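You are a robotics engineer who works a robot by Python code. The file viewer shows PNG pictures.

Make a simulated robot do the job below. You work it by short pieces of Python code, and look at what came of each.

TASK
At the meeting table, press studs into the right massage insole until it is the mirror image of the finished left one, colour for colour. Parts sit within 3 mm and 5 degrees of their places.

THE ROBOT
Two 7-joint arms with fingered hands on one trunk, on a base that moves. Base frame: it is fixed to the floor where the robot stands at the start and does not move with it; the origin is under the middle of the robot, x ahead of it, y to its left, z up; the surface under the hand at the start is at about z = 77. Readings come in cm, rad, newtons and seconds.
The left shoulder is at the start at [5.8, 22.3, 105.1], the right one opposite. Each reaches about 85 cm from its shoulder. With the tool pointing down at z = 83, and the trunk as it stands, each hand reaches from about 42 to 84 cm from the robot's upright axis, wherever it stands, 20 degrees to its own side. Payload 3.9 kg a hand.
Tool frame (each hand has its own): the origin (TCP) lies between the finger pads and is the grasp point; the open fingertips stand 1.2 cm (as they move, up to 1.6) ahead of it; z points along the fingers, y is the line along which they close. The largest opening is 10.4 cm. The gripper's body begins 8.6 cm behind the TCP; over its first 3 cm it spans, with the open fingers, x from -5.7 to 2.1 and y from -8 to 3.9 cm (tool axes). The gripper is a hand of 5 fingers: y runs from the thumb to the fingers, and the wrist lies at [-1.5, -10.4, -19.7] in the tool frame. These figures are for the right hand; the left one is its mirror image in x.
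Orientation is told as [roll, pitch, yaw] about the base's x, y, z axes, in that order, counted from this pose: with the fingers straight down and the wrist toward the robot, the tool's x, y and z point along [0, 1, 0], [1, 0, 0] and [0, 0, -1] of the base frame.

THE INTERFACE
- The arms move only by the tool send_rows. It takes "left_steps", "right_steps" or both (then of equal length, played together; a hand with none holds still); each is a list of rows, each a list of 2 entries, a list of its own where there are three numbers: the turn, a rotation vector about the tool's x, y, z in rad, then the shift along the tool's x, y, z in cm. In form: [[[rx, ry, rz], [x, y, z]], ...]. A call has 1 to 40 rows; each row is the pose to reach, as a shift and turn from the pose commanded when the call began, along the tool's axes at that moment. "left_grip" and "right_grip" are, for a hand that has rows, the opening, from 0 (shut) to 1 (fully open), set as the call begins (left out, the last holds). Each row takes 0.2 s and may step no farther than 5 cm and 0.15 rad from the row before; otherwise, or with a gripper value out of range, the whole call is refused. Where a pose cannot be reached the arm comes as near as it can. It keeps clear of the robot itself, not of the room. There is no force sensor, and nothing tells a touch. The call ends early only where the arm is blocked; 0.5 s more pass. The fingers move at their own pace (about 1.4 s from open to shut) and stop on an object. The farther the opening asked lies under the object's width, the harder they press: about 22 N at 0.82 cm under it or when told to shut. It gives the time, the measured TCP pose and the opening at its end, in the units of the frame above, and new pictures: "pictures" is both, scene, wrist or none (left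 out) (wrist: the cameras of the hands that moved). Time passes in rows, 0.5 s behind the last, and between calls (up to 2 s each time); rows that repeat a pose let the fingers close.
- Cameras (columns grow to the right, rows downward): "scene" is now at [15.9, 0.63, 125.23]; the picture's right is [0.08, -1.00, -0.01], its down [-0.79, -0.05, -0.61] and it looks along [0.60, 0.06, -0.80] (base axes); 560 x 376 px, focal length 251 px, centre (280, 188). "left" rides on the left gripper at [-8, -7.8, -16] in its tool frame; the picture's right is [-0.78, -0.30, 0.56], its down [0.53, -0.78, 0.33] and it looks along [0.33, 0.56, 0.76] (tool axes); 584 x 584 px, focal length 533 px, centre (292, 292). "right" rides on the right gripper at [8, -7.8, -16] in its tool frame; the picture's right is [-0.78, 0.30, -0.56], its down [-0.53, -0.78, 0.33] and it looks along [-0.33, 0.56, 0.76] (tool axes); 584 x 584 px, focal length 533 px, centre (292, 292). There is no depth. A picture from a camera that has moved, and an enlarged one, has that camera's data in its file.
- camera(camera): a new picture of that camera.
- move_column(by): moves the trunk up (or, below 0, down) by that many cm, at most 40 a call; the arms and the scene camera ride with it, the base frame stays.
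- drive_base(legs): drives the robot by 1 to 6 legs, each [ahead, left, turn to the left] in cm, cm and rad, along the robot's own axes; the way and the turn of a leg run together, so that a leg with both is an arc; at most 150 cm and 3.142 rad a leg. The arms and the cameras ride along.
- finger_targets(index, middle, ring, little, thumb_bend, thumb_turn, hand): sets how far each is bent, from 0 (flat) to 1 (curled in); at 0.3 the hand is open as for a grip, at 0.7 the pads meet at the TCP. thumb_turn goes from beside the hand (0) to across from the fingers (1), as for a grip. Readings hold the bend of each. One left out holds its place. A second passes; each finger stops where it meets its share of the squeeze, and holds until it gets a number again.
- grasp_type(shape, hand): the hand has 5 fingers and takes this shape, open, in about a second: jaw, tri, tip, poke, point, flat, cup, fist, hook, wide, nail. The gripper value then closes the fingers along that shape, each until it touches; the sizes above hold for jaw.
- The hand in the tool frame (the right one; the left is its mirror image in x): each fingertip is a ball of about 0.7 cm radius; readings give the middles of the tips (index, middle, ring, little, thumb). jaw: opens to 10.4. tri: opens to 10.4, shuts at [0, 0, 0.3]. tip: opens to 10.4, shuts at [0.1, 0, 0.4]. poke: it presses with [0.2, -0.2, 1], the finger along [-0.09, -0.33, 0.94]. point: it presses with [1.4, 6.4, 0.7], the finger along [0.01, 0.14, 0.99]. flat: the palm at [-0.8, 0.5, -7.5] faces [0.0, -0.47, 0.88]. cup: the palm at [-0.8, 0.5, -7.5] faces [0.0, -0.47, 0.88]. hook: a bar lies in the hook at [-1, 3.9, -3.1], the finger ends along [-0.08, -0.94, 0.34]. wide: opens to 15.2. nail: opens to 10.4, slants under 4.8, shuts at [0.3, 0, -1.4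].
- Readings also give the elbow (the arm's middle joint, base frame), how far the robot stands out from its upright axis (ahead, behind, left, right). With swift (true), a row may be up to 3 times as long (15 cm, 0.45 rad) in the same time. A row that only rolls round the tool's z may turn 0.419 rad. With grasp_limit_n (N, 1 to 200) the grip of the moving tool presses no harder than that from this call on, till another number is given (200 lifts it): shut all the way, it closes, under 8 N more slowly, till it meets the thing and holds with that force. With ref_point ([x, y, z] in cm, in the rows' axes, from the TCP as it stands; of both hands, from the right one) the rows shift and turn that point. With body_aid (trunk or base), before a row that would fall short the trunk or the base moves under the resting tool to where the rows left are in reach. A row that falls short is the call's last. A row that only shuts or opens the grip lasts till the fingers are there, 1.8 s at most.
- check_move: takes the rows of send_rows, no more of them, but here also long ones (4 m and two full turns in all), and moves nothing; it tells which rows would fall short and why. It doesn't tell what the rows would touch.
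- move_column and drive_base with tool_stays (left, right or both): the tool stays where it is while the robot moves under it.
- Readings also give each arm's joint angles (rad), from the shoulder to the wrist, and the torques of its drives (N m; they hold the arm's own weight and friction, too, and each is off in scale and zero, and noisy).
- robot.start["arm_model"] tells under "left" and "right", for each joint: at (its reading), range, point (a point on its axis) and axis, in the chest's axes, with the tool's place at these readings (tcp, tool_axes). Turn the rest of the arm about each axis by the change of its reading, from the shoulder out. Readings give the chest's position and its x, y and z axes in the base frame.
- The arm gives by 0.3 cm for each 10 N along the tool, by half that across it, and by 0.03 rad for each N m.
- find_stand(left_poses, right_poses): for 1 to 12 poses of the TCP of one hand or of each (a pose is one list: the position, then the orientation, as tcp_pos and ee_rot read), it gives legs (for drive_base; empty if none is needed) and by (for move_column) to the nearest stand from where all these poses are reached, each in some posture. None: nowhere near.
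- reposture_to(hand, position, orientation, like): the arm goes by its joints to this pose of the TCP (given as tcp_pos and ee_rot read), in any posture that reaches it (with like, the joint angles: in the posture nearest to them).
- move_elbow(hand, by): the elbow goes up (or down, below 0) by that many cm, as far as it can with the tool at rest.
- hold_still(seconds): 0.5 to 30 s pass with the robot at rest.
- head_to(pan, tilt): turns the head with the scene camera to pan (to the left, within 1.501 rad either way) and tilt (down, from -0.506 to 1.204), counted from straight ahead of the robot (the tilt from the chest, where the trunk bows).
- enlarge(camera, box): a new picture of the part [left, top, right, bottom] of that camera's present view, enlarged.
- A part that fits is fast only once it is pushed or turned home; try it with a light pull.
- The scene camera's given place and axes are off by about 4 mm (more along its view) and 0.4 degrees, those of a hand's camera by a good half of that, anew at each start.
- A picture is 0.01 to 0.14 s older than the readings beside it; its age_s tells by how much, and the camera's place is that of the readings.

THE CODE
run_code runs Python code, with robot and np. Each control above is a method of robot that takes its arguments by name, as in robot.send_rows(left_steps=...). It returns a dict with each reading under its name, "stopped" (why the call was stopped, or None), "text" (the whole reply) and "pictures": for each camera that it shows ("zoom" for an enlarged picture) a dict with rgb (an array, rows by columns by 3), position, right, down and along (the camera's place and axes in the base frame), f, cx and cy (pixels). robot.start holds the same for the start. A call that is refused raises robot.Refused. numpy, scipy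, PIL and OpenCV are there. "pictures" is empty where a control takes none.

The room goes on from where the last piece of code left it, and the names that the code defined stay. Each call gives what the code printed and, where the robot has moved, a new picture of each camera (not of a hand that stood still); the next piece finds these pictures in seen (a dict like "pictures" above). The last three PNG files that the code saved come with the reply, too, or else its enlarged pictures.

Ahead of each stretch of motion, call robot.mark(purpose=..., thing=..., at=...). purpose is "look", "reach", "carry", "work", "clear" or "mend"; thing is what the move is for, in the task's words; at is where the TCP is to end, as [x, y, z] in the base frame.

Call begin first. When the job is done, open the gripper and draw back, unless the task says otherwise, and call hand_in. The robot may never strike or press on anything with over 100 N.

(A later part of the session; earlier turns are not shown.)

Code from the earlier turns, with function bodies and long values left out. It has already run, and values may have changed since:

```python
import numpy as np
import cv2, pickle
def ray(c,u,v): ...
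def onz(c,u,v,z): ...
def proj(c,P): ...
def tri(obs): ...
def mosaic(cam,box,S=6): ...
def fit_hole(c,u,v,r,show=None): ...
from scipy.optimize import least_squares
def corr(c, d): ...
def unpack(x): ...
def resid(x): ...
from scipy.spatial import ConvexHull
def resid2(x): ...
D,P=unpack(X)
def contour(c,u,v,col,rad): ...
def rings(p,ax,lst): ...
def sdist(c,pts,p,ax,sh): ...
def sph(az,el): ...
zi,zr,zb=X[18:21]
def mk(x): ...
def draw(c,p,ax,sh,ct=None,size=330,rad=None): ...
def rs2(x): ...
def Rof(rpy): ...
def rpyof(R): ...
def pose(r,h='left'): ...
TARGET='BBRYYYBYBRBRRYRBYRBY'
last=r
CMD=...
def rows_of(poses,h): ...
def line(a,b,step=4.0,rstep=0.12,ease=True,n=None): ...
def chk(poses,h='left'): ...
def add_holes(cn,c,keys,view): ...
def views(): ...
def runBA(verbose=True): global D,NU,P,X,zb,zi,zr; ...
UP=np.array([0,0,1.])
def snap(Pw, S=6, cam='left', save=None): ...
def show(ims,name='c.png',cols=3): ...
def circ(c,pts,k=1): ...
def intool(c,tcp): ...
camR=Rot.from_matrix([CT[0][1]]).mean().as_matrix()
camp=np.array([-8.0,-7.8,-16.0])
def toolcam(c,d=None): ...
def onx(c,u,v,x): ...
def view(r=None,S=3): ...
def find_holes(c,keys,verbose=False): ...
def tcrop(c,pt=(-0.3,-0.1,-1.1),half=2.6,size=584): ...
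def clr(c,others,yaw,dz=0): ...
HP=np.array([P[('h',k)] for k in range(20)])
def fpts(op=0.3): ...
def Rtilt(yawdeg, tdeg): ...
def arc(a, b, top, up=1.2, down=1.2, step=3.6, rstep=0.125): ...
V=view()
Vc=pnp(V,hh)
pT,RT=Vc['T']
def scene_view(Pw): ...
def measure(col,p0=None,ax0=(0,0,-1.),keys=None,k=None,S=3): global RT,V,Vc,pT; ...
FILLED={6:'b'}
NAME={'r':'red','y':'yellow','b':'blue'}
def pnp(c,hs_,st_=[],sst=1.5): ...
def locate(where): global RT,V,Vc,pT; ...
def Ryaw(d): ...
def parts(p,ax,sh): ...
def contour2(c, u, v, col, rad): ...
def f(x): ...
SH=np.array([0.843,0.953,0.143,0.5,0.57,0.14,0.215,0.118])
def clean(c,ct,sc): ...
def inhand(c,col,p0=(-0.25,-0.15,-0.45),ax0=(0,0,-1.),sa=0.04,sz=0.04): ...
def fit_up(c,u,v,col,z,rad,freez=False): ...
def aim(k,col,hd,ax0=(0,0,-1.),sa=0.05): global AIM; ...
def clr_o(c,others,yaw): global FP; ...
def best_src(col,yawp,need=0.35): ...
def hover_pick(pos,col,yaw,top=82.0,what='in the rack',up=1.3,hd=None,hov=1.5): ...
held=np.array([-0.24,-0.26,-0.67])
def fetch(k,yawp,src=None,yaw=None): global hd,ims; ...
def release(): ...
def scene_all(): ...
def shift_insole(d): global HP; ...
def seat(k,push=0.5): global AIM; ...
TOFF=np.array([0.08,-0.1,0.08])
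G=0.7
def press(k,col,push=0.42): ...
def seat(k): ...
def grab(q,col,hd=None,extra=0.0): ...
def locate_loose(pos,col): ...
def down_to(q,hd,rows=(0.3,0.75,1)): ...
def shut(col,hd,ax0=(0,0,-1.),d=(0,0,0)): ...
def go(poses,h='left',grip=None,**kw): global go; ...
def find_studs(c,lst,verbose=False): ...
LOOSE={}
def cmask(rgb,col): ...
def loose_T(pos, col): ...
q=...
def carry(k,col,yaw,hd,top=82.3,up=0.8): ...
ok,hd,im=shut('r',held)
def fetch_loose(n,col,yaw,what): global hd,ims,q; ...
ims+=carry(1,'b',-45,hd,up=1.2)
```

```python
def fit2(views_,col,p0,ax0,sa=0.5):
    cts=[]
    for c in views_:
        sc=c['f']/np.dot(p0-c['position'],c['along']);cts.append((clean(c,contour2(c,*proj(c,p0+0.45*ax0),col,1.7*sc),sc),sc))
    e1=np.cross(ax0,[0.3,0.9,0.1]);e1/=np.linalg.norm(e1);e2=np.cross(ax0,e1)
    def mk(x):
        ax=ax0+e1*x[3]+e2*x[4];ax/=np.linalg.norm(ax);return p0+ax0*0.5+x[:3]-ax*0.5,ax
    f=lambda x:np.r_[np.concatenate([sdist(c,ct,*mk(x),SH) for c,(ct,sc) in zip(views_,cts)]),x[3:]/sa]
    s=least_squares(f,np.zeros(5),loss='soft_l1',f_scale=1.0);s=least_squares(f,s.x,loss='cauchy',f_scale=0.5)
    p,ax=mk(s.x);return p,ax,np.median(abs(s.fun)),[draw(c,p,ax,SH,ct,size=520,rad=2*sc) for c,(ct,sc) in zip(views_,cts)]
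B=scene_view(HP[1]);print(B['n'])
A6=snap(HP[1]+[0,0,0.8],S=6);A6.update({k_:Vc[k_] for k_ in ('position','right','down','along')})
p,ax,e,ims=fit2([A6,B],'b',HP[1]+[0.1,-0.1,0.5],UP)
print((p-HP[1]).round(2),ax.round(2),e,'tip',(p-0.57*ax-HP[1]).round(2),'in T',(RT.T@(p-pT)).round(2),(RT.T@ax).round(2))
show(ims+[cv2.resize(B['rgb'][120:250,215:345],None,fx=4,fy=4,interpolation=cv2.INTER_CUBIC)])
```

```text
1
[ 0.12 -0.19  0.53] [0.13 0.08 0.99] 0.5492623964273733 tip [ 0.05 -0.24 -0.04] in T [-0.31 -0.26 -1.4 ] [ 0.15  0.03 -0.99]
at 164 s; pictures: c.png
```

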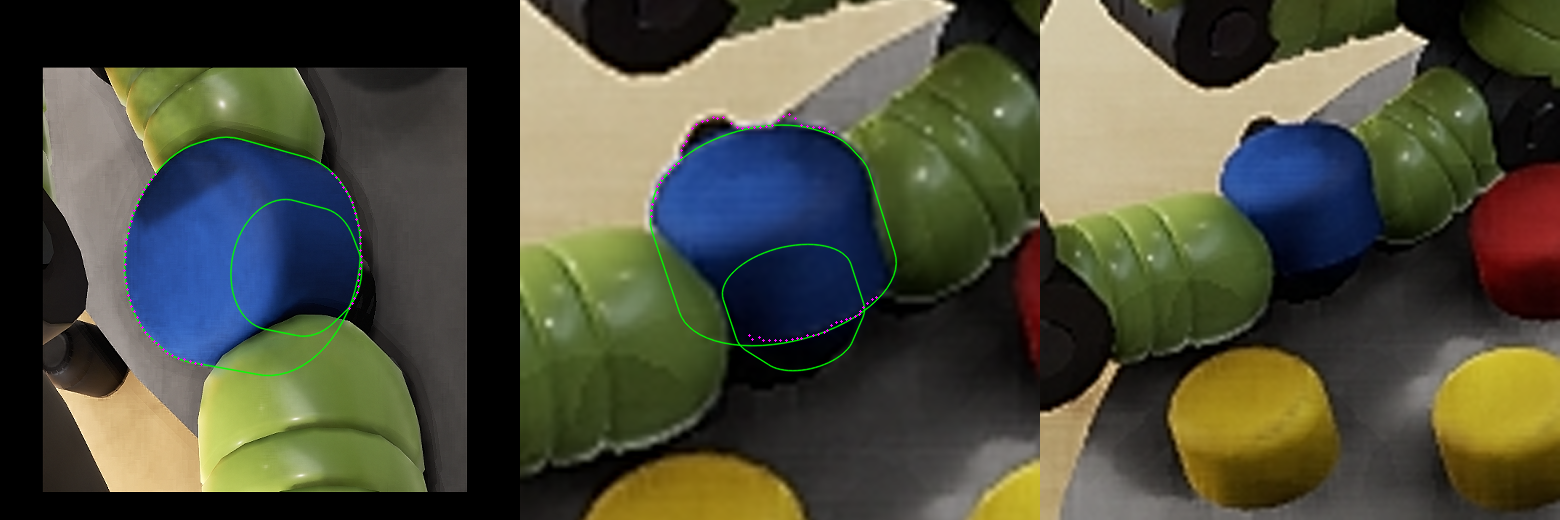

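```python
robot.mark(purpose='mend',thing='blue stud caught on the rim: centre it over its hole',at=[65.7,23.3,78.45])
p0,R=CMD['left']
r=go([(p0+[0,0,0.5],R),(p0+[-0.02,0.12,0.56],R)]);print(r['left_joint torques'])
def both(k,col,p0,ax0):
    locate('insole');B=scene_view(HP[k])
    A6=snap(p0+0.4*ax0,S=6);A6.update({k_:Vc[k_] for k_ in ('position','right','down','along')})
    p,ax,e,ims=fit2([A6,B],col,p0,ax0)
    print('underside',(p-HP[k]).round(2),'axis',ax.round(2),round(e,2),'tip',(p-0.57*ax-HP[k]).round(2),'in T',(RT.T@(p-pT)).round(2),(RT.T@ax).round(2))
    show(ims);return p,ax
p,ax=both(1,'b',p+[0,0.2,0.05],ax)
```

```text
t 164.5 tcp [65.67 23.39 78.61] err [ 0.12 -0.15  0.14] rot [0.005, 0.001, -0.783] rerr [ 0.004 -0.003  0.002] w 0.91 tips [-0.34, 0.97, -1.44] [-0.18, -1.42, -1.53]  
[16.38, 2.55, 5.3, 1.37, 0.08, 0.99, 0.19]
holes 1 studs 7 T [65.69 23.26 78.58] [ 0.003  0.002 -0.781] res 0.68 T-cmd [ 0.14 -0.28  0.11] T-read [ 0.02 -0.13 -0.03]
underside [ 0.1  -0.02  0.63] axis [0.13 0.07 0.99] 0.44 tip [ 0.03 -0.06  0.06] in T [-0.31 -0.2  -1.27] [ 0.14  0.04 -0.99]
at 165 s; pictures: scene, c.png
```

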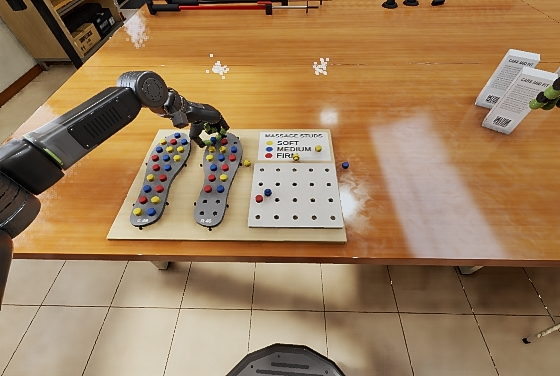

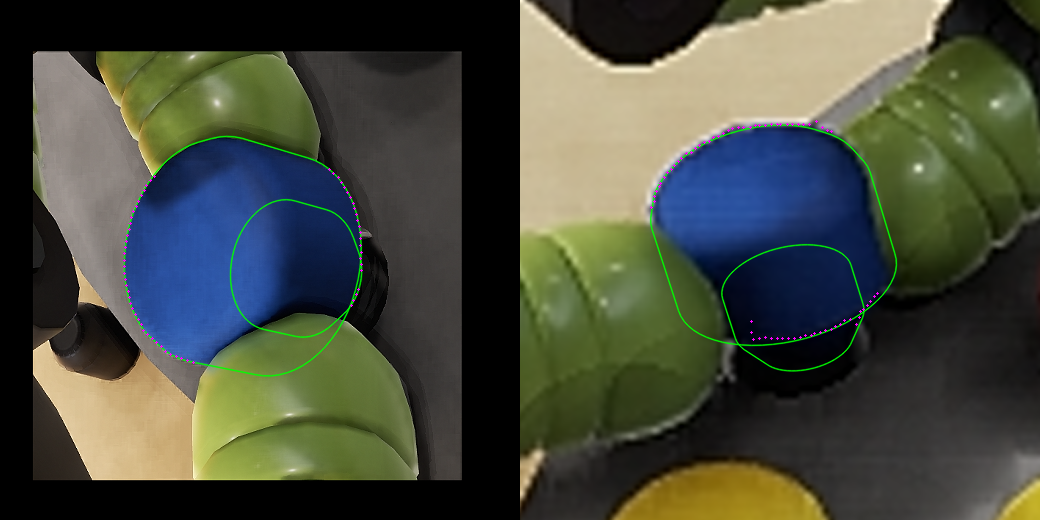

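```python
p0,R=CMD['left']
r=go([(p0+[-0.03,0.02,-0.25],R)]);print(r['left_joint torques'])
r=go([(p0+[-0.03,0.02,-0.14],R)],grip=0.21)
p,ax=both(1,'b',HP[1]+[0,0,0.2],UP)
```

```text
t 165.0 tcp [65.58 23.41 78.54] err [ 0.06 -0.15  0.32] rot [0.005, 0.001, -0.783] rerr [ 0.004 -0.003  0.002] w 0.91 tips [-0.34, 0.97, -1.44] [-0.18, -1.42, -1.53]  
[15.59, 2.55, 5.19, 1.31, 0.09, 1.07, 0.19]
t 165.6 tcp [65.54 23.51 78.5 ] err [ 0.02 -0.05  0.17] rot [0.005, 0.001, -0.783] rerr [ 0.004 -0.003  0.002] w 1.31 tips [-0.32, 1.18, -1.38] [-0.21, -1.62, -1.47]  
holes 1 studs 7 T [65.54 23.37 78.49] [ 0.004  0.    -0.78 ] res 0.5 T-cmd [ 0.01 -0.19  0.16] T-read [-0.   -0.14 -0.01]
underside [-0.03  0.05 -0.02] axis [0.03 0.   1.  ] 0.44 tip [-0.04  0.04 -0.59] in T [-0.32 -0.15 -0.71] [ 0.02  0.02 -1.  ]
at 166 s; pictures: scene, left, c.png
```

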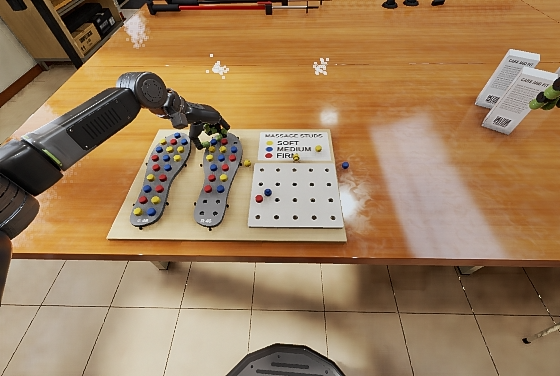

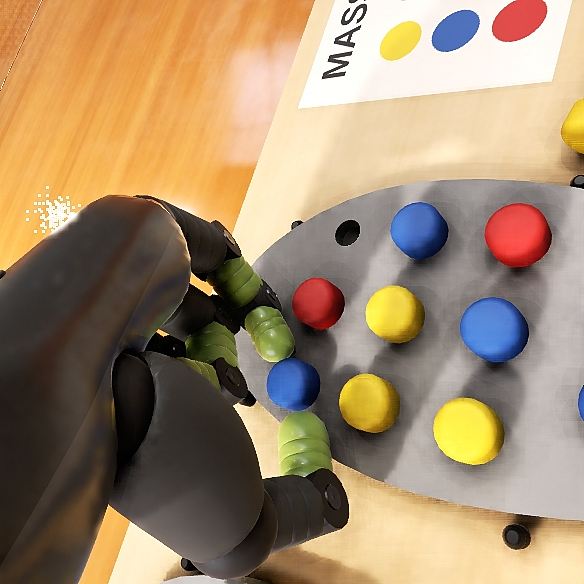

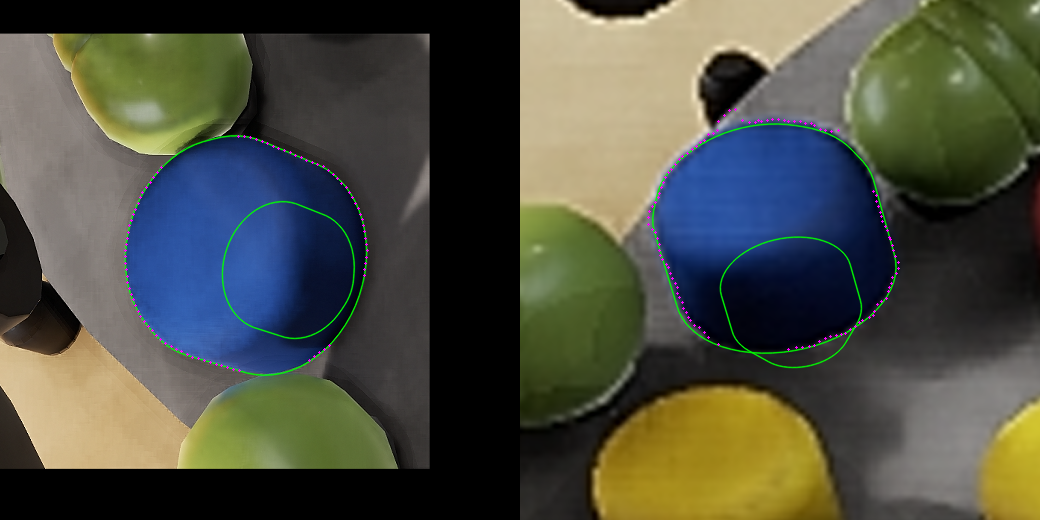

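```python
robot.mark(purpose='work',thing='try the blue stud with a light pull and press it home',at=[65.6,23.4,78.4])
p0,R=CMD['left']
r=go([(p0,R)],grip=0.0,grasp_limit_n=5)
def pulltest(dz=0.33,box=[230,190,530,490]):
    p0,R=CMD['left']
    a1=robot.enlarge(camera='left',box=box)['pictures']['zoom']
    r=go([(p0+[0,0,dz],R)])
    a2=robot.enlarge(camera='left',box=box)['pictures']['zoom']
    show([a1['rgb'],a2['rgb'],np.clip(np.abs(a1['rgb'].astype(int)-a2['rgb'])*3,0,255).astype(np.uint8)])
pulltest()
```

```text
t 166.9 tcp [65.55 23.51 78.48] err [ 0.03 -0.05  0.15] rot [0.005, 0.001, -0.783] rerr [ 0.004 -0.003  0.002] w 1.38 tips [-0.35, 1.35, -1.4] [-0.29, -1.43, -1.63]  
t 167.5 tcp [65.45 23.38 78.86] err [-0.07 -0.18  0.2 ] rot [0.005, 0.001, -0.783] rerr [ 0.004 -0.003  0.002] w 1.13 tips [-0.41, 1.28, -1.39] [-0.3, -1.48, -1.47]
at 168 s; pictures: scene, left, c.png
```

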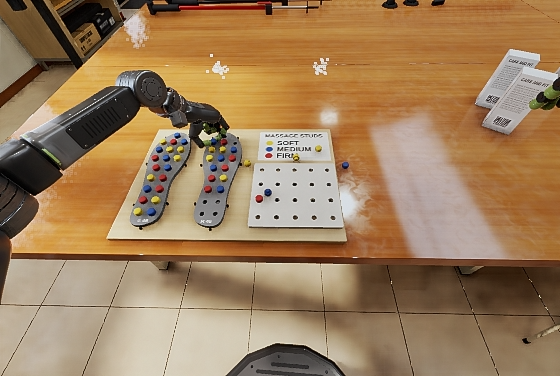

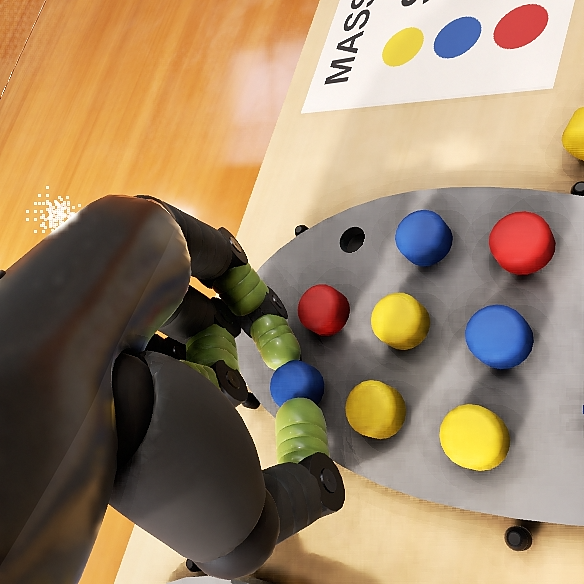

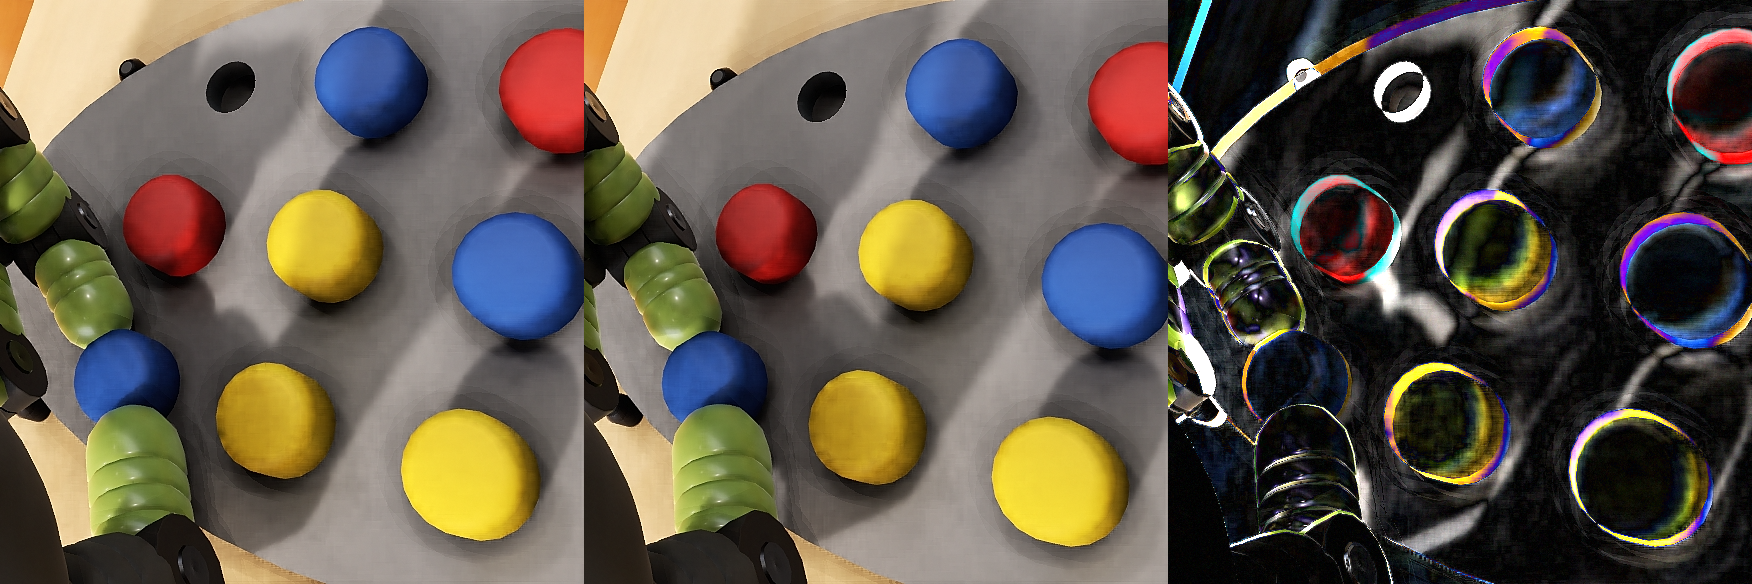

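```python
p1_,R=CMD['left'];t0=np.array(last['left_joint torques'])
r=go([(p0+[0.02,0.05,0],R),(p0+[0.02,0.05,-0.42],R)]);print(np.array(r['left_joint torques'])-t0)
locate('insole');print(inhand(V,'b',held,sa=0.1)[:3])
r=go([(p0+[0.02,0.05,0.05],R)])
pulltest(0.3)
```

```text
t 168.2 tcp [65.56 23.64 78.47] err [0.02 0.03 0.56] rot [0.006, -0.002, -0.783] rerr [ 0.003 -0.006  0.002] w 1.17 tips [-0.27, 1.32, -1.45] [-0.3, -1.48, -1.47]  
[-3.44 -0.33 -1.41 -1.21 -0.2  -0.5  -0.12]
holes 0 studs 5 T [65.65 23.33 78.47] [ 0.006 -0.003 -0.784] res 0.87 T-cmd [ 0.11 -0.29  0.56] T-read [ 0.09 -0.31 -0.  ]
(array([-0.36954552, -0.24943543, -0.69006332]), array([ 0.01525852,  0.00156873, -0.99988235]), np.float64(0.1725148148119775))
t 168.7 tcp [65.58 23.64 78.51] err [0.04 0.03 0.13] rot [0.004, 0.002, -0.784] rerr [ 0.004 -0.001  0.001] w 1.16 tips [-0.26, 1.27, -1.22] [-0.3, -1.48, -1.47]  
t 169.3 tcp [65.57 23.67 78.77] err [0.03 0.06 0.09] rot [0.005, 0.002, -0.784] rerr [ 0.005 -0.002  0.001] w 1.13 tips [-0.26, 1.27, -1.22] [-0.3, -1.48, -1.47]
at 169 s; pictures: scene, c.png
```

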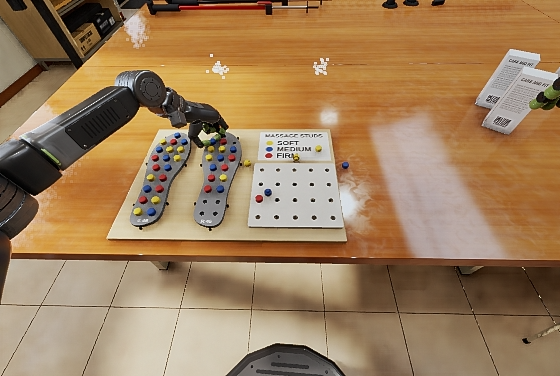

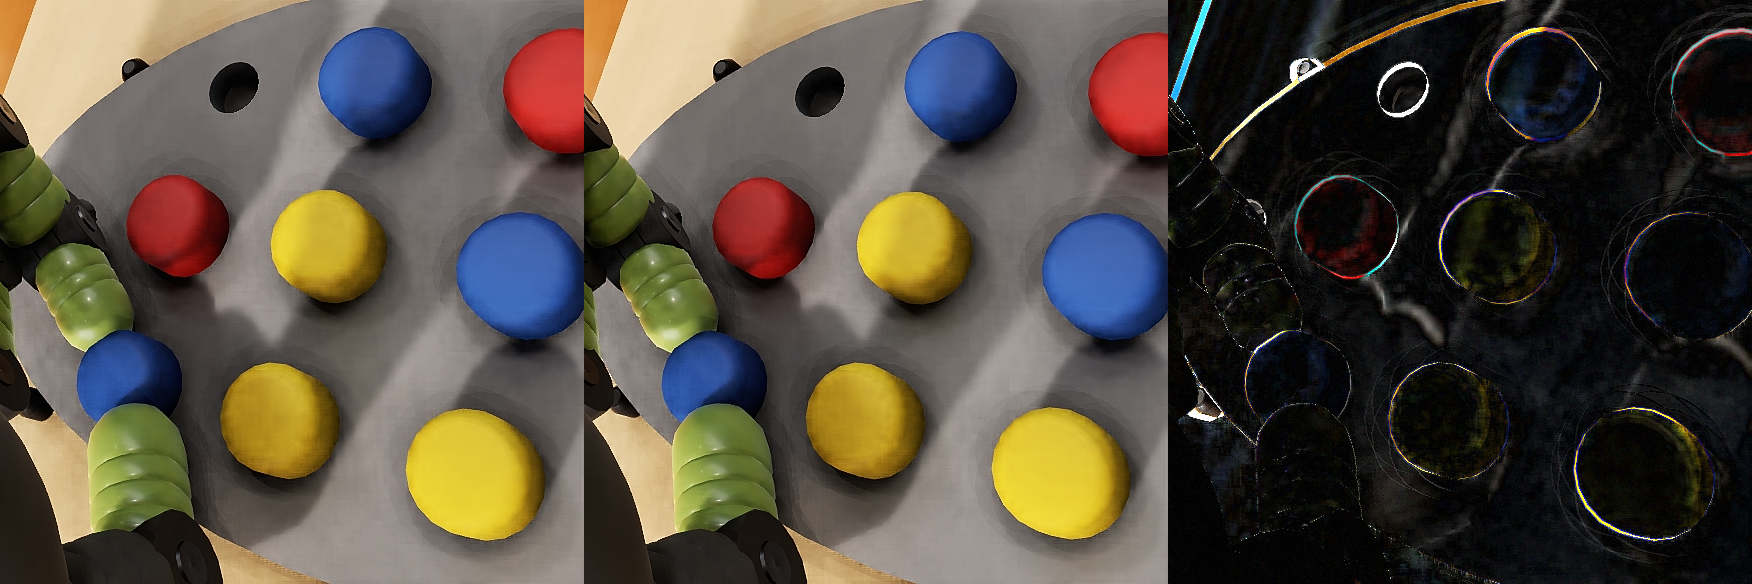

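```python
r=go([(p0+[0.02,0.05,-0.3],R)])
FILLED[1]='b';release()
held=np.array([-0.26,-0.26,-0.64])
LOOSE['y'][2]=zb+0.55
for y in (0,15):
    R=Ryaw(y);a_=(LOOSE['y']-R@held,R);R2=Ryaw(45);b_=(HP[3]-R2@held,R2)
    chk(arc(CMD['left'],a_,82.2,step=6,rstep=0.2)+arc(a_,b_,82.3,step=6,rstep=0.2))
print([(y,round(clr(HP[3],HP[list(FILLED)],np.radians(y)),2)) for y in range(20,71,5)])
def seat(k):
    col=TARGET[k].lower()
    for it in range(3):
        pw,aw,p_,ax_=AIM;e=pw-0.57*aw-HP[k]
        if np.hypot(*e[:2])<0.11 and e[2]<0.25:break
        robot.mark(purpose='carry',thing=NAME[col]+' stud to the mouth of its hole',at=(CMD['left'][0]-e).round(1).tolist())
        p0,R=CMD['left'];go([(p0-e*[G,G,1]+[0,0,0.14 if e[2]>0.14 or e[2]<0.04 else e[2]],R)]);aim(k,col,p_)
    else:
        pw,aw,p_,ax_=AIM;e=pw-0.57*aw-HP[k];assert np.hypot(*e[:2])<0.13
    ez=pT[2]-CMD['left'][0][2]
    off,ims=press(k,col,float(np.clip(0.47+0.6*(0.3-ez),0.47,0.68)));show(ims,'seat.png')
    if not(abs(off[2])<0.13 and np.hypot(*off[:2])<0.13): raise RuntimeError('not seated')
    FILLED[k]=col;release()
```

```text
t 169.9 tcp [65.61 23.67 78.48] err [0.07 0.06 0.45] rot [0.006, -0.001, -0.783] rerr [ 0.004 -0.005  0.002] w 1.17 tips [-0.32, 1.22, -1.41] [-0.3, -1.48, -1.47]  
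t 170.8 tcp [65.54 23.68 78.41] err [-0.    0.07 -0.07] rot [0.005, 0.002, -0.783] rerr [ 0.005 -0.002  0.002] w 2.07 tips [-0.39, 1.64, -1.38] [-0.26, -1.94, -1.42]  
every row is in reach
left fingertips at the last pose, as now bent (base frame): [[67.0, 18.8, 80.1], [64.7, 18.2, 84.3], [63.3, 19.2, 85.0], [62.5, 20.0, 85.6], [64.3, 16.2, 80.1]]
every row is in reach
left fingertips at the last pose, as now bent (base frame): [[67.0, 18.8, 80.1], [64.7, 18.2, 84.3], [63.3, 19.2, 85.0], [62.5, 20.0, 85.6], [64.3, 16.2, 80.1]]
[(20, np.float64(-0.48)), (25, np.float64(-0.35)), (30, np.float64(-0.19)), (35, np.float64(-0.01)), (40, np.float64(0.19)), (45, np.float64(0.39)), (50, np.float64(0.43)), (55, np.float64(0.24)), (60, np.float64(0.04)), (65, np.float64(-0.16)), (70, np.float64(-0.36))]
at 171 s; pictures: scene, left
```

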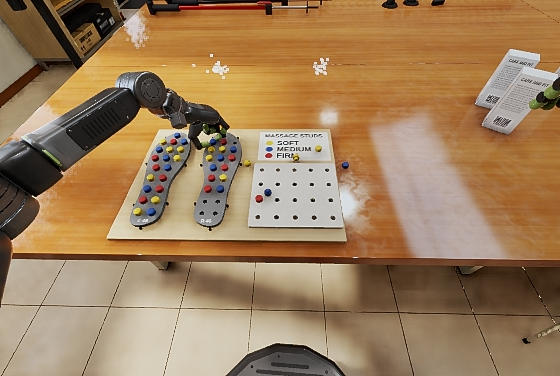

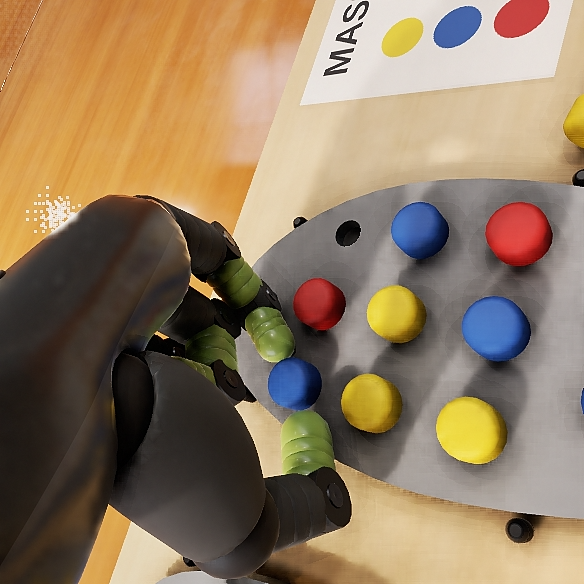

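```python
fetch_loose('y','y',0,'on the card')
ims+=carry(3,'y',47,hd);show(ims)
```

```text
[[64.9, 1.6, 82.0], [64.8, -1.6, 81.6], [64.7, -3.7, 81.1], [64.7, -4.5, 80.5], [64.7, -4.5, 79.6]]
t 174.1 tcp [64.73 -4.54 79.59] err [ 0.05 -0.03 -0.04] rot [-0.001, -0.006, -0.003] rerr [-0.001 -0.006 -0.003] w 2.45 tips [-0.16, 1.94, -1.4] [-0.25, -1.99, -1.5]  
holes 0 studs 0 T [64.95 -4.64 79.58] [-0.001 -0.003 -0.004] res 0 T-cmd [ 0.27 -0.13 -0.05] T-read [ 0.22 -0.1  -0.01]
stud [64.52 -4.94 78.74] prior z 78.79 0.28 in T [-0.31 -0.43  0.84]
delta [-0.17 -0.05 -1.48]
t 175.1 tcp [64.85 -4.58 78.03] err [ 0.29 -0.04 -0.11] rot [-0.001, -0.004, -0.003] rerr [-0.001 -0.004 -0.003] w 2.45 tips [-0.16, 1.94, -1.4] [-0.25, -1.99, -1.5]  
holes 0 studs 0 T [64.76 -4.56 77.93] [-0.002 -0.003 -0.004] res 0 T-cmd [ 0.21 -0.02 -0.21] T-read [-0.09  0.02 -0.1 ]
stud [64.49 -4.87 78.67] prior z 78.74 0.23 in T [-0.31 -0.26 -0.74]
t 175.6 tcp [64.64 -4.53 78.24] err [0.09 0.05 0.03] rot [-0.001, -0.006, -0.003] rerr [-0.001 -0.006 -0.003] w 2.45 tips [-0.16, 1.94, -1.4] [-0.25, -1.99, -1.5]  
t 176.9 tcp [64.61 -4.52 78.22] err [0.06 0.06 0.01] rot [-0.001, -0.006, -0.003] rerr [-0.001 -0.006 -0.003] w 1.19 tips [-0.32, 1.2, -1.33] [-0.3, -1.53, -1.47]  
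in hand [-0.35 -0.26 -0.6 ] [ 0.008 -0.015 -1.   ] 0.24
t 180.0 tcp [65.31 17.92 79.7 ] err [-0.03 -0.04  0.18] rot [0.0, -0.002, 0.819] rerr [ 0.001 -0.001 -0.001] w 1.13 tips [-0.32, 1.2, -1.33] [-0.29, -1.37, -1.54]  
holes 0 studs 0 T [65.47 17.91 79.54] [-0.001 -0.001  0.82 ] res 0 T-cmd [ 0.13 -0.05  0.02] T-read [ 0.16 -0.01 -0.16]
in hand [-0.38 -0.23 -0.58] [ 0.003 -0.033 -0.999] 0.33 | stem tip - hole [0.1  0.07 0.33] axis [-0.03 -0.02  1.  ]
at 180 s; pictures: scene, left, c.png
```

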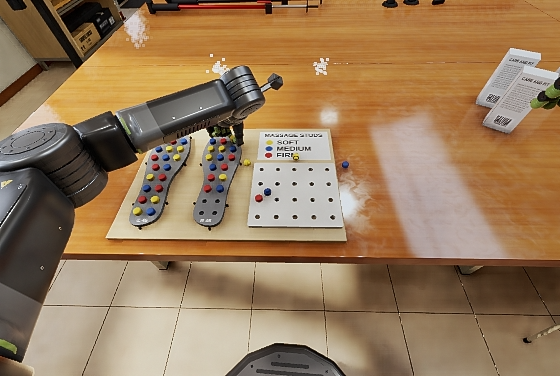

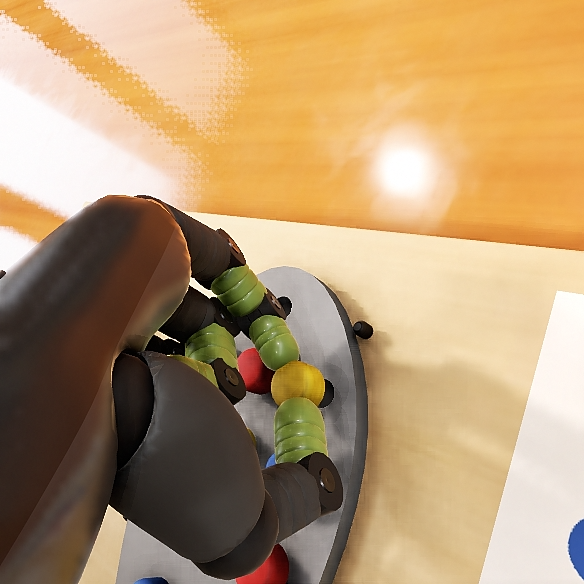

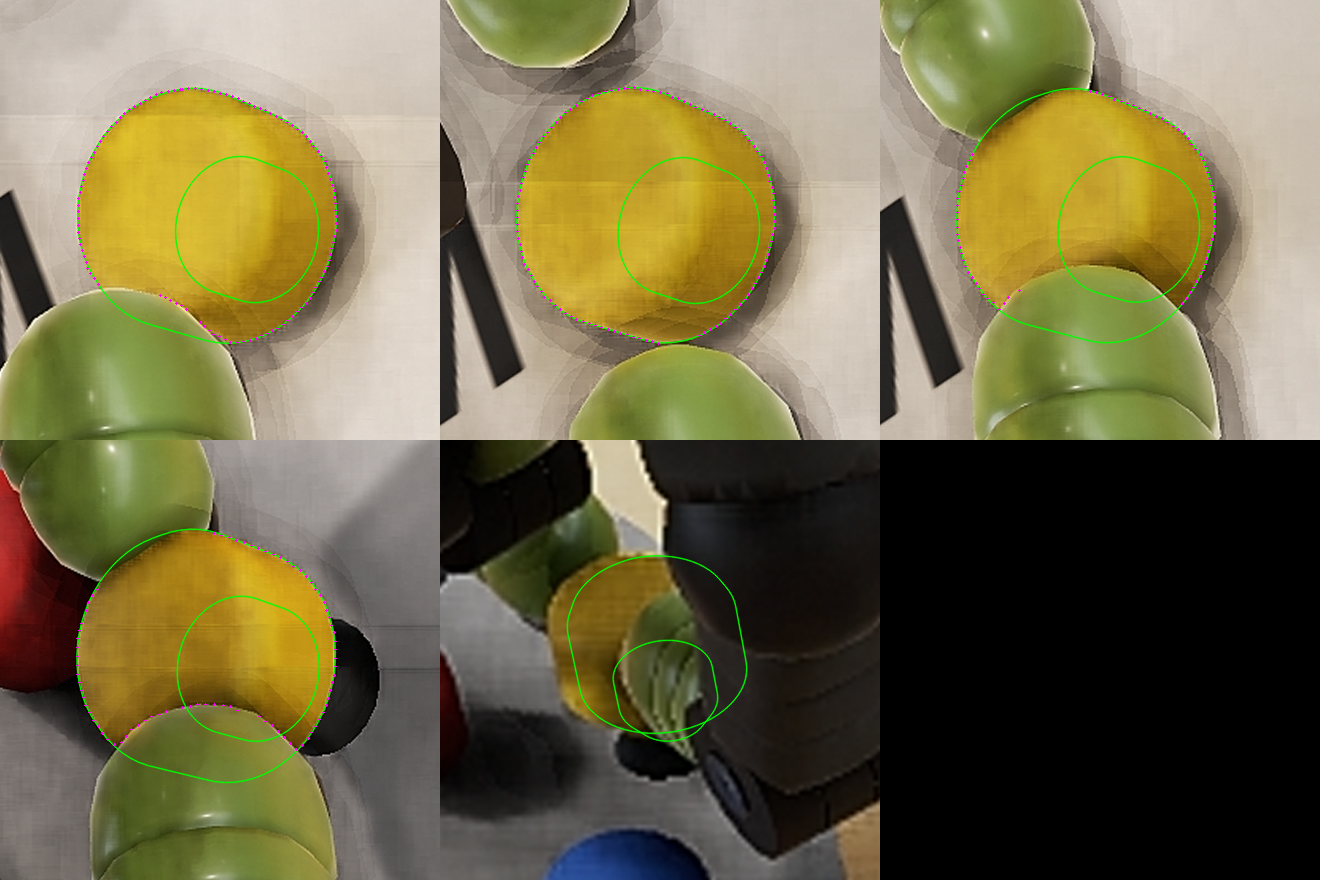

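```python
from scipy.ndimage import map_coordinates, gaussian_filter1d
def hole_arc(c,k):
    # rim points where dark hole meets grey insole
    cen=P[k];pts=[];rgb=c['rgb'].astype(float);sc=c['f']/np.dot(cen-c['position'],c['along'])
    x0,y0=np.maximum((proj(c,cen)-2*sc).astype(int),0);sub=rgb[y0:y0+int(4*sc),x0:x0+int(4*sc)]
    if sub.size==0:return np.zeros((0,2))
    for a in np.linspace(0,2*np.pi,90,endpoint=False):
        rr=np.arange(0.15,0.9,0.01);w=cen+np.outer(rr,[np.cos(a),np.sin(a),0]);uv=proj(c,w)
        pr=np.stack([map_coordinates(sub[...,i],[uv[:,1]-.5-y0,uv[:,0]-.5-x0],order=1,mode='nearest') for i in range(3)],-1)
        g=pr.mean(1);d=gaussian_filter1d(g,1.5,order=1);n=max(5,int(2.5/sc/0.01))
        sat=(pr.max(1)-pr.min(1))/(pr.max(1)+8)
        cand=[i for i in range(n,len(rr)-n) if d[i]>=d[i-1] and d[i]>d[i+1] and g[i-n]<50 and g[i+n]>g[i-n]*1.7+8 and g[i+n]>38 and sat[i+n]<0.2 and sat[i-n]<0.3]
        if cand:i=max(cand,key=lambda i:d[i]);pts.append(uv[i])
    return np.array(pts).reshape(-1,2)
def arc_res(c,k,pts):
    o=c['position'];d=c['along']+np.outer((pts[:,0]-c['cx'])/c['f'],c['right'])+np.outer((pts[:,1]-c['cy'])/c['f'],c['down'])
    w=o+d*((P[k][2]-o[2])/d[:,2:3]);return np.linalg.norm(w[:,:2]-P[k][:2],axis=1)-0.521
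def stud_ct(c,p,ax,col):
    sc=c['f']/np.dot(p-c['position'],c['along']);uv=proj(c,p+0.45*ax);H_,W_=c['rgb'].shape[:2]
    if not(0<uv[0]<W_ and 0<uv[1]<H_):return np.zeros((0,2))
    try:ct=clean(c,contour2(c,*uv,col,1.5*sc),sc)
    except Exception:return np.zeros((0,2))
    if len(ct)==0:return ct
    ct=ct[(ct[:,0]>4)&(ct[:,0]<W_-4)&(ct[:,1]>4)&(ct[:,1]<H_-4)]
    return ct[np.abs(sdist(c,ct,p,ax,SH))<0.33*sc]
def joint(k,col,hd,ax0=(0,0,-1.),sa=0.05,fresh=True):
    global AIM,pT,RT,Vc
    if fresh:locate('insole')
    B=scene_view(HP[k]);cams=[Vc,B]
    p_,ax_,e,im=inhand(V,col,hd,ax0,sa=sa)
    pw=pT+RT@p_;aw=RT@ax_;L=[]
    for ci,c in enumerate(cams):
        sc=c['f']/np.dot(HP[k]-c['position'],c['along'])
        for j in range(20):
            if np.linalg.norm(HP[j]-HP[k])>10:continue
            if j in FILLED:
                ct=stud_ct(c,HP[j],UP,FILLED[j])
                if len(ct)>15:L.append((ci,'s',j,ct[::2],sc))
            else:
                pts=hole_arc(c,('h',j))
                if len(pts)>15:L.append((ci,'h',j,pts,sc))
    ctB=stud_ct(B,pw,aw,col);scB=B['f']/np.dot(pw-B['position'],B['along'])
    def st(x):
        cs=[corr(cams[0],x[:6]),corr(cams[1],x[6:12])]
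        Rw=np.array([cs[0]['right'],cs[0]['down'],cs[0]['along']]).T@camR.T;pt=cs[0]['position']-Rw@camp
        ray_=(p_-camp)/np.linalg.norm(p_-camp)
        return cs,pt,Rw,pt+Rw@(p_+x[12]*ray_),Rw@ax_
    def f(x,sg):
        cs,pt,Rw,pw,aw=st(x);r=[]
        for ci,t,j,pts,sc in L:
            r.append((arc_res(cs[ci],('h',j),pts) if t=='h' else sdist(cs[ci],pts,HP[j],UP,SH)/sc)/sg)
        if len(ctB):r.append(sdist(cs[1],ctB,pw,aw,SH)/scB/sg)
        d=np.concatenate(r)
        return np.r_[np.sign(d)*np.sqrt(np.log1p(d*d))*0.5,x[:6]/([.08]*3+[.002]*3),x[6:12]/([.08]*3+[.0015]*3),x[12]/0.05]
    x=np.zeros(13)
    for sg in (0.12,0.04,0.015):x=least_squares(f,x,args=(sg,),x_scale=[.05]*3+[.002]*3+[.05]*3+[.001]*3+[.05],max_nfev=25).x
    cs,pT,RT,pw,aw=st(x);Vc=cs[0];AIM=(pw,aw,RT.T@(pw-pT),ax_)
    print('marks',[(ci,t,j,len(p)) for ci,t,j,p,_ in L],len(ctB))
    print('JOINT T-cmd',(pT-CMD['left'][0]).round(2),'in hand',AIM[2].round(2),'underside',(pw-HP[k]).round(2),'stem tip - hole',(pw-0.57*aw-HP[k]).round(2),'axis',aw.round(2))
    ims=[]
    for ci,c in enumerate(cs):
        sc=c['f']/np.dot(HP[k]-c['position'],c['along']);c2=dict(c);kk=1 if ci==0 else 4
        im=cv2.resize(c['rgb'],None,fx=kk,fy=kk,interpolation=cv2.INTER_CUBIC) if kk>1 else c['rgb'].copy()
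        def pl(w,colr):cv2.polylines(im,[np.round((w*kk-.5)*16).astype(np.int32)],True,colr,1,cv2.LINE_AA,4)
        for j in range(20):
            if j in FILLED:w=proj(c,parts(HP[j],UP,SH)[0]);pl(w[ConvexHull(w).vertices],(0,255,255))
            else:pl(proj(c,rings(HP[j],UP,[(0.521,0)])),(0,255,255))
        for q_ in parts(pw,aw,SH):w=proj(c,q_);pl(w[ConvexHull(w).vertices],(0,255,0))
        uv=(proj(c,HP[k])*kk).astype(int);im=np.pad(im,((400,400),(400,400),(0,0)));ims.append(im[uv[1]+50:uv[1]+750,uv[0]+50:uv[0]+750])
    return ims
show(joint(3,'y',hd,fresh=False))
```

```text
marks [(0, 'h', 0, 36), (0, 's', 2, 42), (0, 'h', 3, 35), (0, 's', 5, 64), (0, 's', 6, 48), (0, 's', 9, 28), (1, 'h', 0, 32), (1, 's', 1, 52), (1, 's', 2, 56), (1, 'h', 3, 35), (1, 's', 4, 58), (1, 's', 5, 62), (1, 's', 6, 62), (1, 's', 7, 71), (1, 's', 8, 70), (1, 's', 9, 74), (1, 's', 11, 77)] 66
JOINT T-cmd [-0.01 -0.01  0.13] in hand [-0.39 -0.24 -0.6 ] underside [-0.06  0.07  1.03] stem tip - hole [-0.04  0.09  0.46] axis [-0.02 -0.02  1.  ]
at 180 s; pictures: c.png
```

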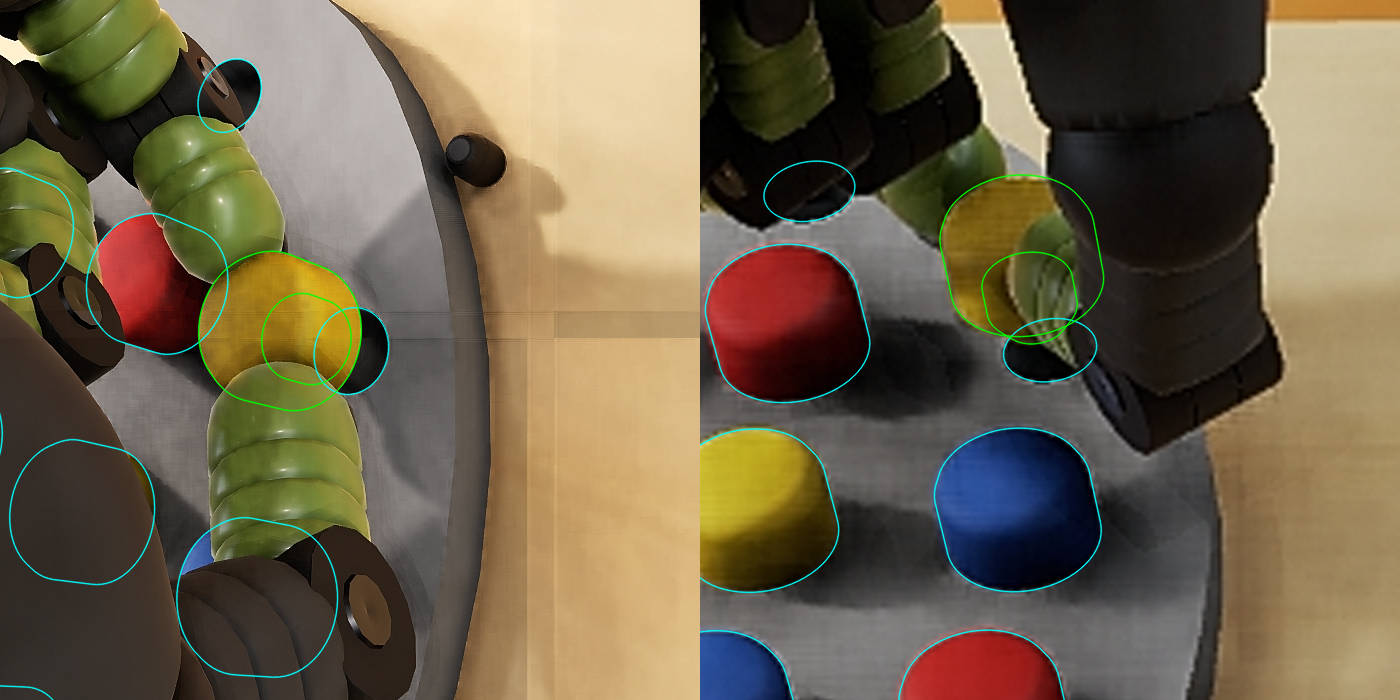

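```python
def aim(k,col,hd,ax0=(0,0,-1.),sa=0.05): return joint(k,col,hd,ax0,sa)
def press(k,col,push=0.42):
    pw,aw,p_,ax_=AIM;p0,R=CMD['left'];e=pw-0.57*aw-HP[k];t0=np.array(last['left_joint torques'])
    robot.mark(purpose='work',thing='press the '+NAME[col]+' stud into its hole',at=(p0-e-[0,0,0.57]).round(1).tolist())
    xy=p0[:2]-G*e[:2];zm=p0[2]-e[2]
    zs=[(p0[2]+zm)/2,zm-0.1,zm-0.35,zm-0.7,zm-0.57-push]
    r=go([(np.r_[xy,z],R) for z in zs]);print('dtorque',(np.array(r['left_joint torques'])-t0).round(2))
    ims=joint(k,col,p_,sa=0.1)
    return AIM[0]-HP[k],ims
seat(3)
```

```text
t 180.6 tcp [65.49 17.89 79.25] err [ 0.11 -0.01  0.05] rot [0.0, 0.0, 0.819] rerr [ 0.     0.    -0.001] w 1.13 tips [-0.32, 1.2, -1.33] [-0.29, -1.37, -1.54]  
holes 0 studs 0 T [65.59 17.81 79.18] [0.    0.    0.817] res 0 T-cmd [ 0.21 -0.1  -0.02] T-read [ 0.1  -0.08 -0.07]
marks [(0, 's', 2, 36), (0, 's', 6, 32), (0, 's', 9, 28), (1, 's', 1, 52), (1, 's', 2, 58), (1, 'h', 3, 25), (1, 's', 4, 59), (1, 's', 5, 65), (1, 's', 6, 51), (1, 's', 7, 71), (1, 's', 8, 72), (1, 's', 9, 74), (1, 's', 11, 77)] 65
JOINT T-cmd [ 0.07 -0.06  0.09] in hand [-0.39 -0.25 -0.58] underside [ 0.05 -0.04  0.64] stem tip - hole [ 0.06 -0.05  0.08] axis [-0.02  0.02  1.  ]
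t 181.9 tcp [65.41 18.06 78.48] err [0.08 0.12 0.52] rot [-0.003, -0.004, 0.817] rerr [ 0.001 -0.005 -0.003] w 1.23 tips [-0.28, 1.25, -1.37] [-0.33, -1.48, -1.54]  
dtorque [-3.35 -0.4  -1.42 -1.61  0.34  0.17 -0.1 ]
holes 0 studs 0 T [65.44 18.01 78.34] [-0.004 -0.001  0.818] res 0 T-cmd [0.1  0.07 0.38] T-read [ 0.03 -0.05 -0.14]
marks [(0, 's', 1, 50), (0, 's', 2, 33), (0, 's', 6, 32), (0, 's', 7, 55), (0, 's', 8, 49), (0, 's', 9, 24), (1, 's', 1, 68), (1, 's', 2, 43), (1, 's', 4, 62), (1, 's', 5, 67), (1, 's', 6, 49), (1, 's', 7, 67), (1, 's', 8, 68), (1, 's', 9, 73), (1, 's', 11, 76)] 58
JOINT T-cmd [ 0.07 -0.06  0.55] in hand [-0.38 -0.23 -0.7 ] underside [ 0.01  0.02 -0.01] stem tip - hole [-0.    0.01 -0.58] axis [0.02 0.01 1.  ]
t 182.7 tcp [65.42 18.02 78.56] err [0.09 0.08 0.15] rot [-0.001, -0.003, 0.816] rerr [ 0.002 -0.003 -0.004] w 2.01 tips [-0.34, 1.63, -1.36] [-0.36, -1.9, -1.52]
at 183 s; pictures: scene, left, seat.png
```

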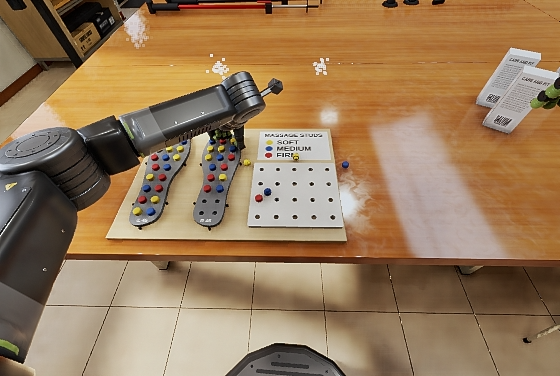

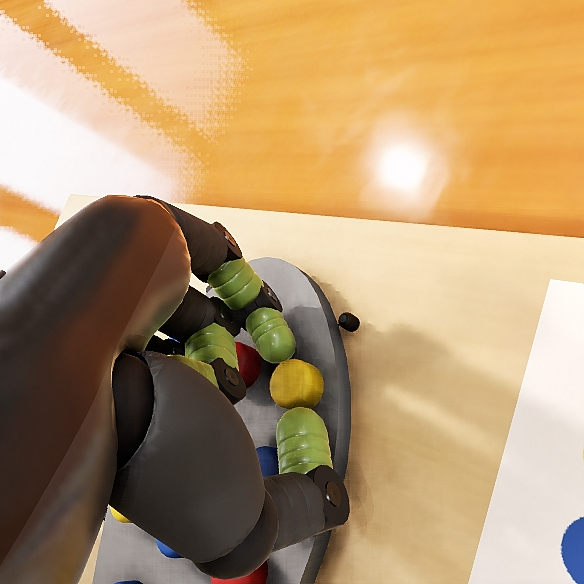

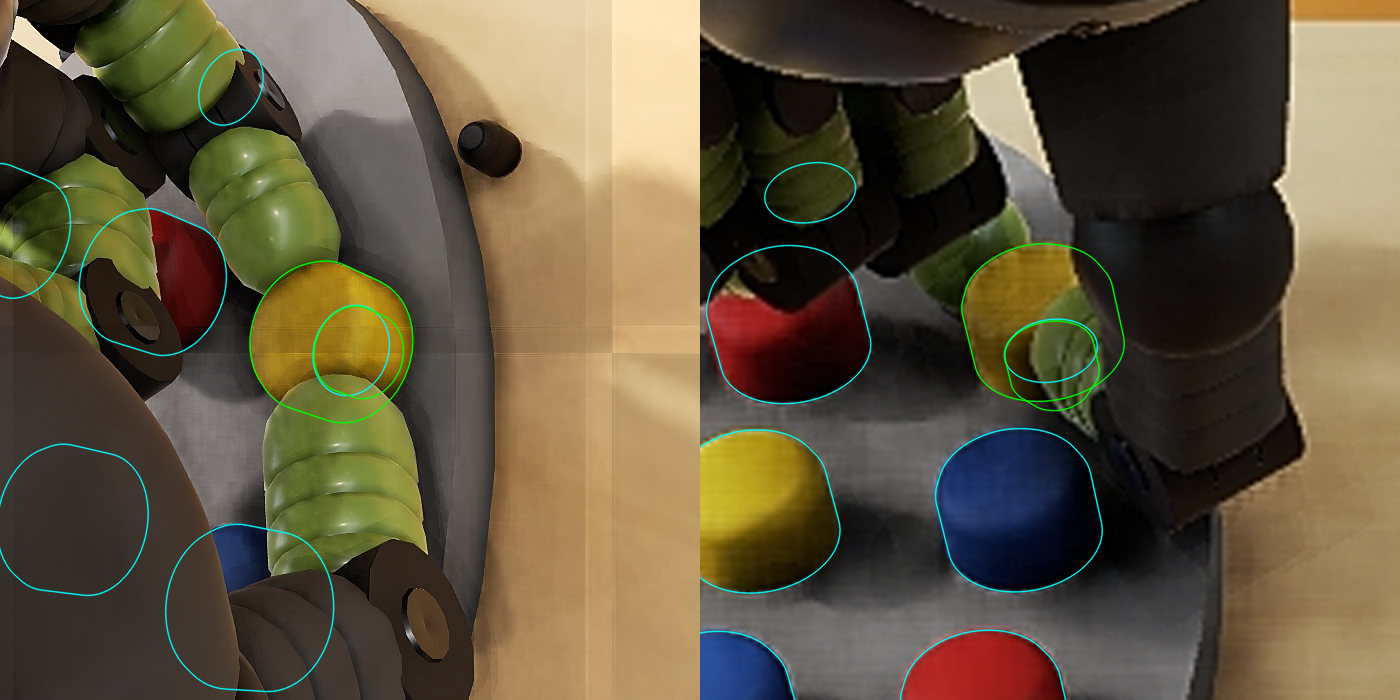

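```python
R=Ryaw(-5);a_=(LOOSE['b1']-R@held,R);R2=Ryaw(-73);b_=(HP[0]-R2@held-[0,0,0.6],R2)
res=robot.check_move(left_steps=rows_of(arc(CMD['left'],a_,82.2,step=6,rstep=0.2)+arc(a_,b_,82.3,step=6,rstep=0.2),'left'))['text'];print(res)
assert res.startswith('every')
fetch_loose('b1','b',-5,'on the table')
ims=carry(0,'b',-73,hd,up=1.8);show(ims,'aim.png')
```

```text
every row is in reach
left fingertips at the last pose, as now bent (base frame): [[68.6, 18.8, 79.5], [69.2, 21.1, 83.7], [70.6, 21.8, 84.5], [71.8, 22.2, 85.0], [67.6, 22.3, 79.6]]
[[61.2, -6.0, 81.6], [60.7, -8.8, 81.0], [60.3, -10.7, 80.3], [60.2, -11.3, 79.3], [60.2, -11.3, 78.4]]
t 185.8 tcp [ 60.25 -11.15  78.68] err [0.03 0.19 0.26] rot [0.003, 0.003, -0.089] rerr [ 0.003  0.003 -0.002] w 2.37 tips [-0.2, 1.9, -1.48] [-0.29, -1.98, -1.5]  
holes 0 studs 0 T [ 60.43 -11.22  78.55] [ 0.003  0.003 -0.088] res 0 T-cmd [0.21 0.12 0.13] T-read [ 0.18 -0.07 -0.13]
stud [ 60.07 -11.79  77.5 ] prior z 77.51 0.19 in T [-0.6  -0.31  1.05]
delta [-0.08 -0.33 -1.69]
t 186.7 tcp [ 60.25 -11.53  76.95] err [0.09 0.04 0.22] rot [0.003, 0.003, -0.089] rerr [ 0.003  0.003 -0.002] w 2.37 tips [-0.2, 1.9, -1.48] [-0.29, -1.98, -1.5]  
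holes 0 studs 0 T [ 60.35 -11.59  76.81] [ 0.003  0.005 -0.089] res 0 T-cmd [ 0.19 -0.03  0.08] T-read [ 0.1  -0.06 -0.14]
stud [ 60.03 -11.79  77.45] prior z 77.5 0.28 in T [-0.22 -0.3  -0.64]
t 188.0 tcp [ 60.26 -11.49  76.95] err [0.1  0.08 0.22] rot [0.003, 0.002, -0.087] rerr [0.003 0.002 0.   ] w 1.23 tips [-0.23, 1.3, -1.43] [-0.31, -1.54, -1.5]  
in hand [-0.25 -0.24 -0.67] [ 0.008  0.031 -0.999] 0.2
t 191.9 tcp [68.46 20.71 79.42] err [ 0.19  0.07 -0.03] rot [0.0, 0.003, -1.273] rerr [0.003 0.001 0.001] w 1.15 tips [-0.29, 1.22, -1.37] [-0.31, -1.54, -1.5]  
holes 0 studs 7 T [68.35 20.19 79.61] [ 0.     0.002 -1.278] res 1.19 T-cmd [ 0.07 -0.45  0.16] T-read [-0.11 -0.52  0.19]
marks [(0, 'h', 0, 28), (0, 's', 1, 63), (0, 's', 2, 64), (0, 's', 3, 66), (0, 's', 4, 62), (0, 's', 5, 62), (0, 's', 6, 64), (0, 's', 8, 42), (0, 's', 9, 65), (1, 'h', 0, 50), (1, 's', 1, 69), (1, 's', 2, 70), (1, 's', 3, 69), (1, 's', 4, 69), (1, 's', 5, 69), (1, 's', 6, 71), (1, 's', 7, 71), (1, 's', 8, 73), (1, 's', 9, 74)] 89
JOINT T-cmd [ 0.07 -0.47  0.17] in hand [-0.3  -0.27 -0.7 ] underside [-0.07 -0.35  1.11] stem tip - hole [-0.08 -0.34  0.54] axis [ 0.02 -0.02  1.  ]
at 192 s; pictures: scene, left, c.png, aim.png
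```

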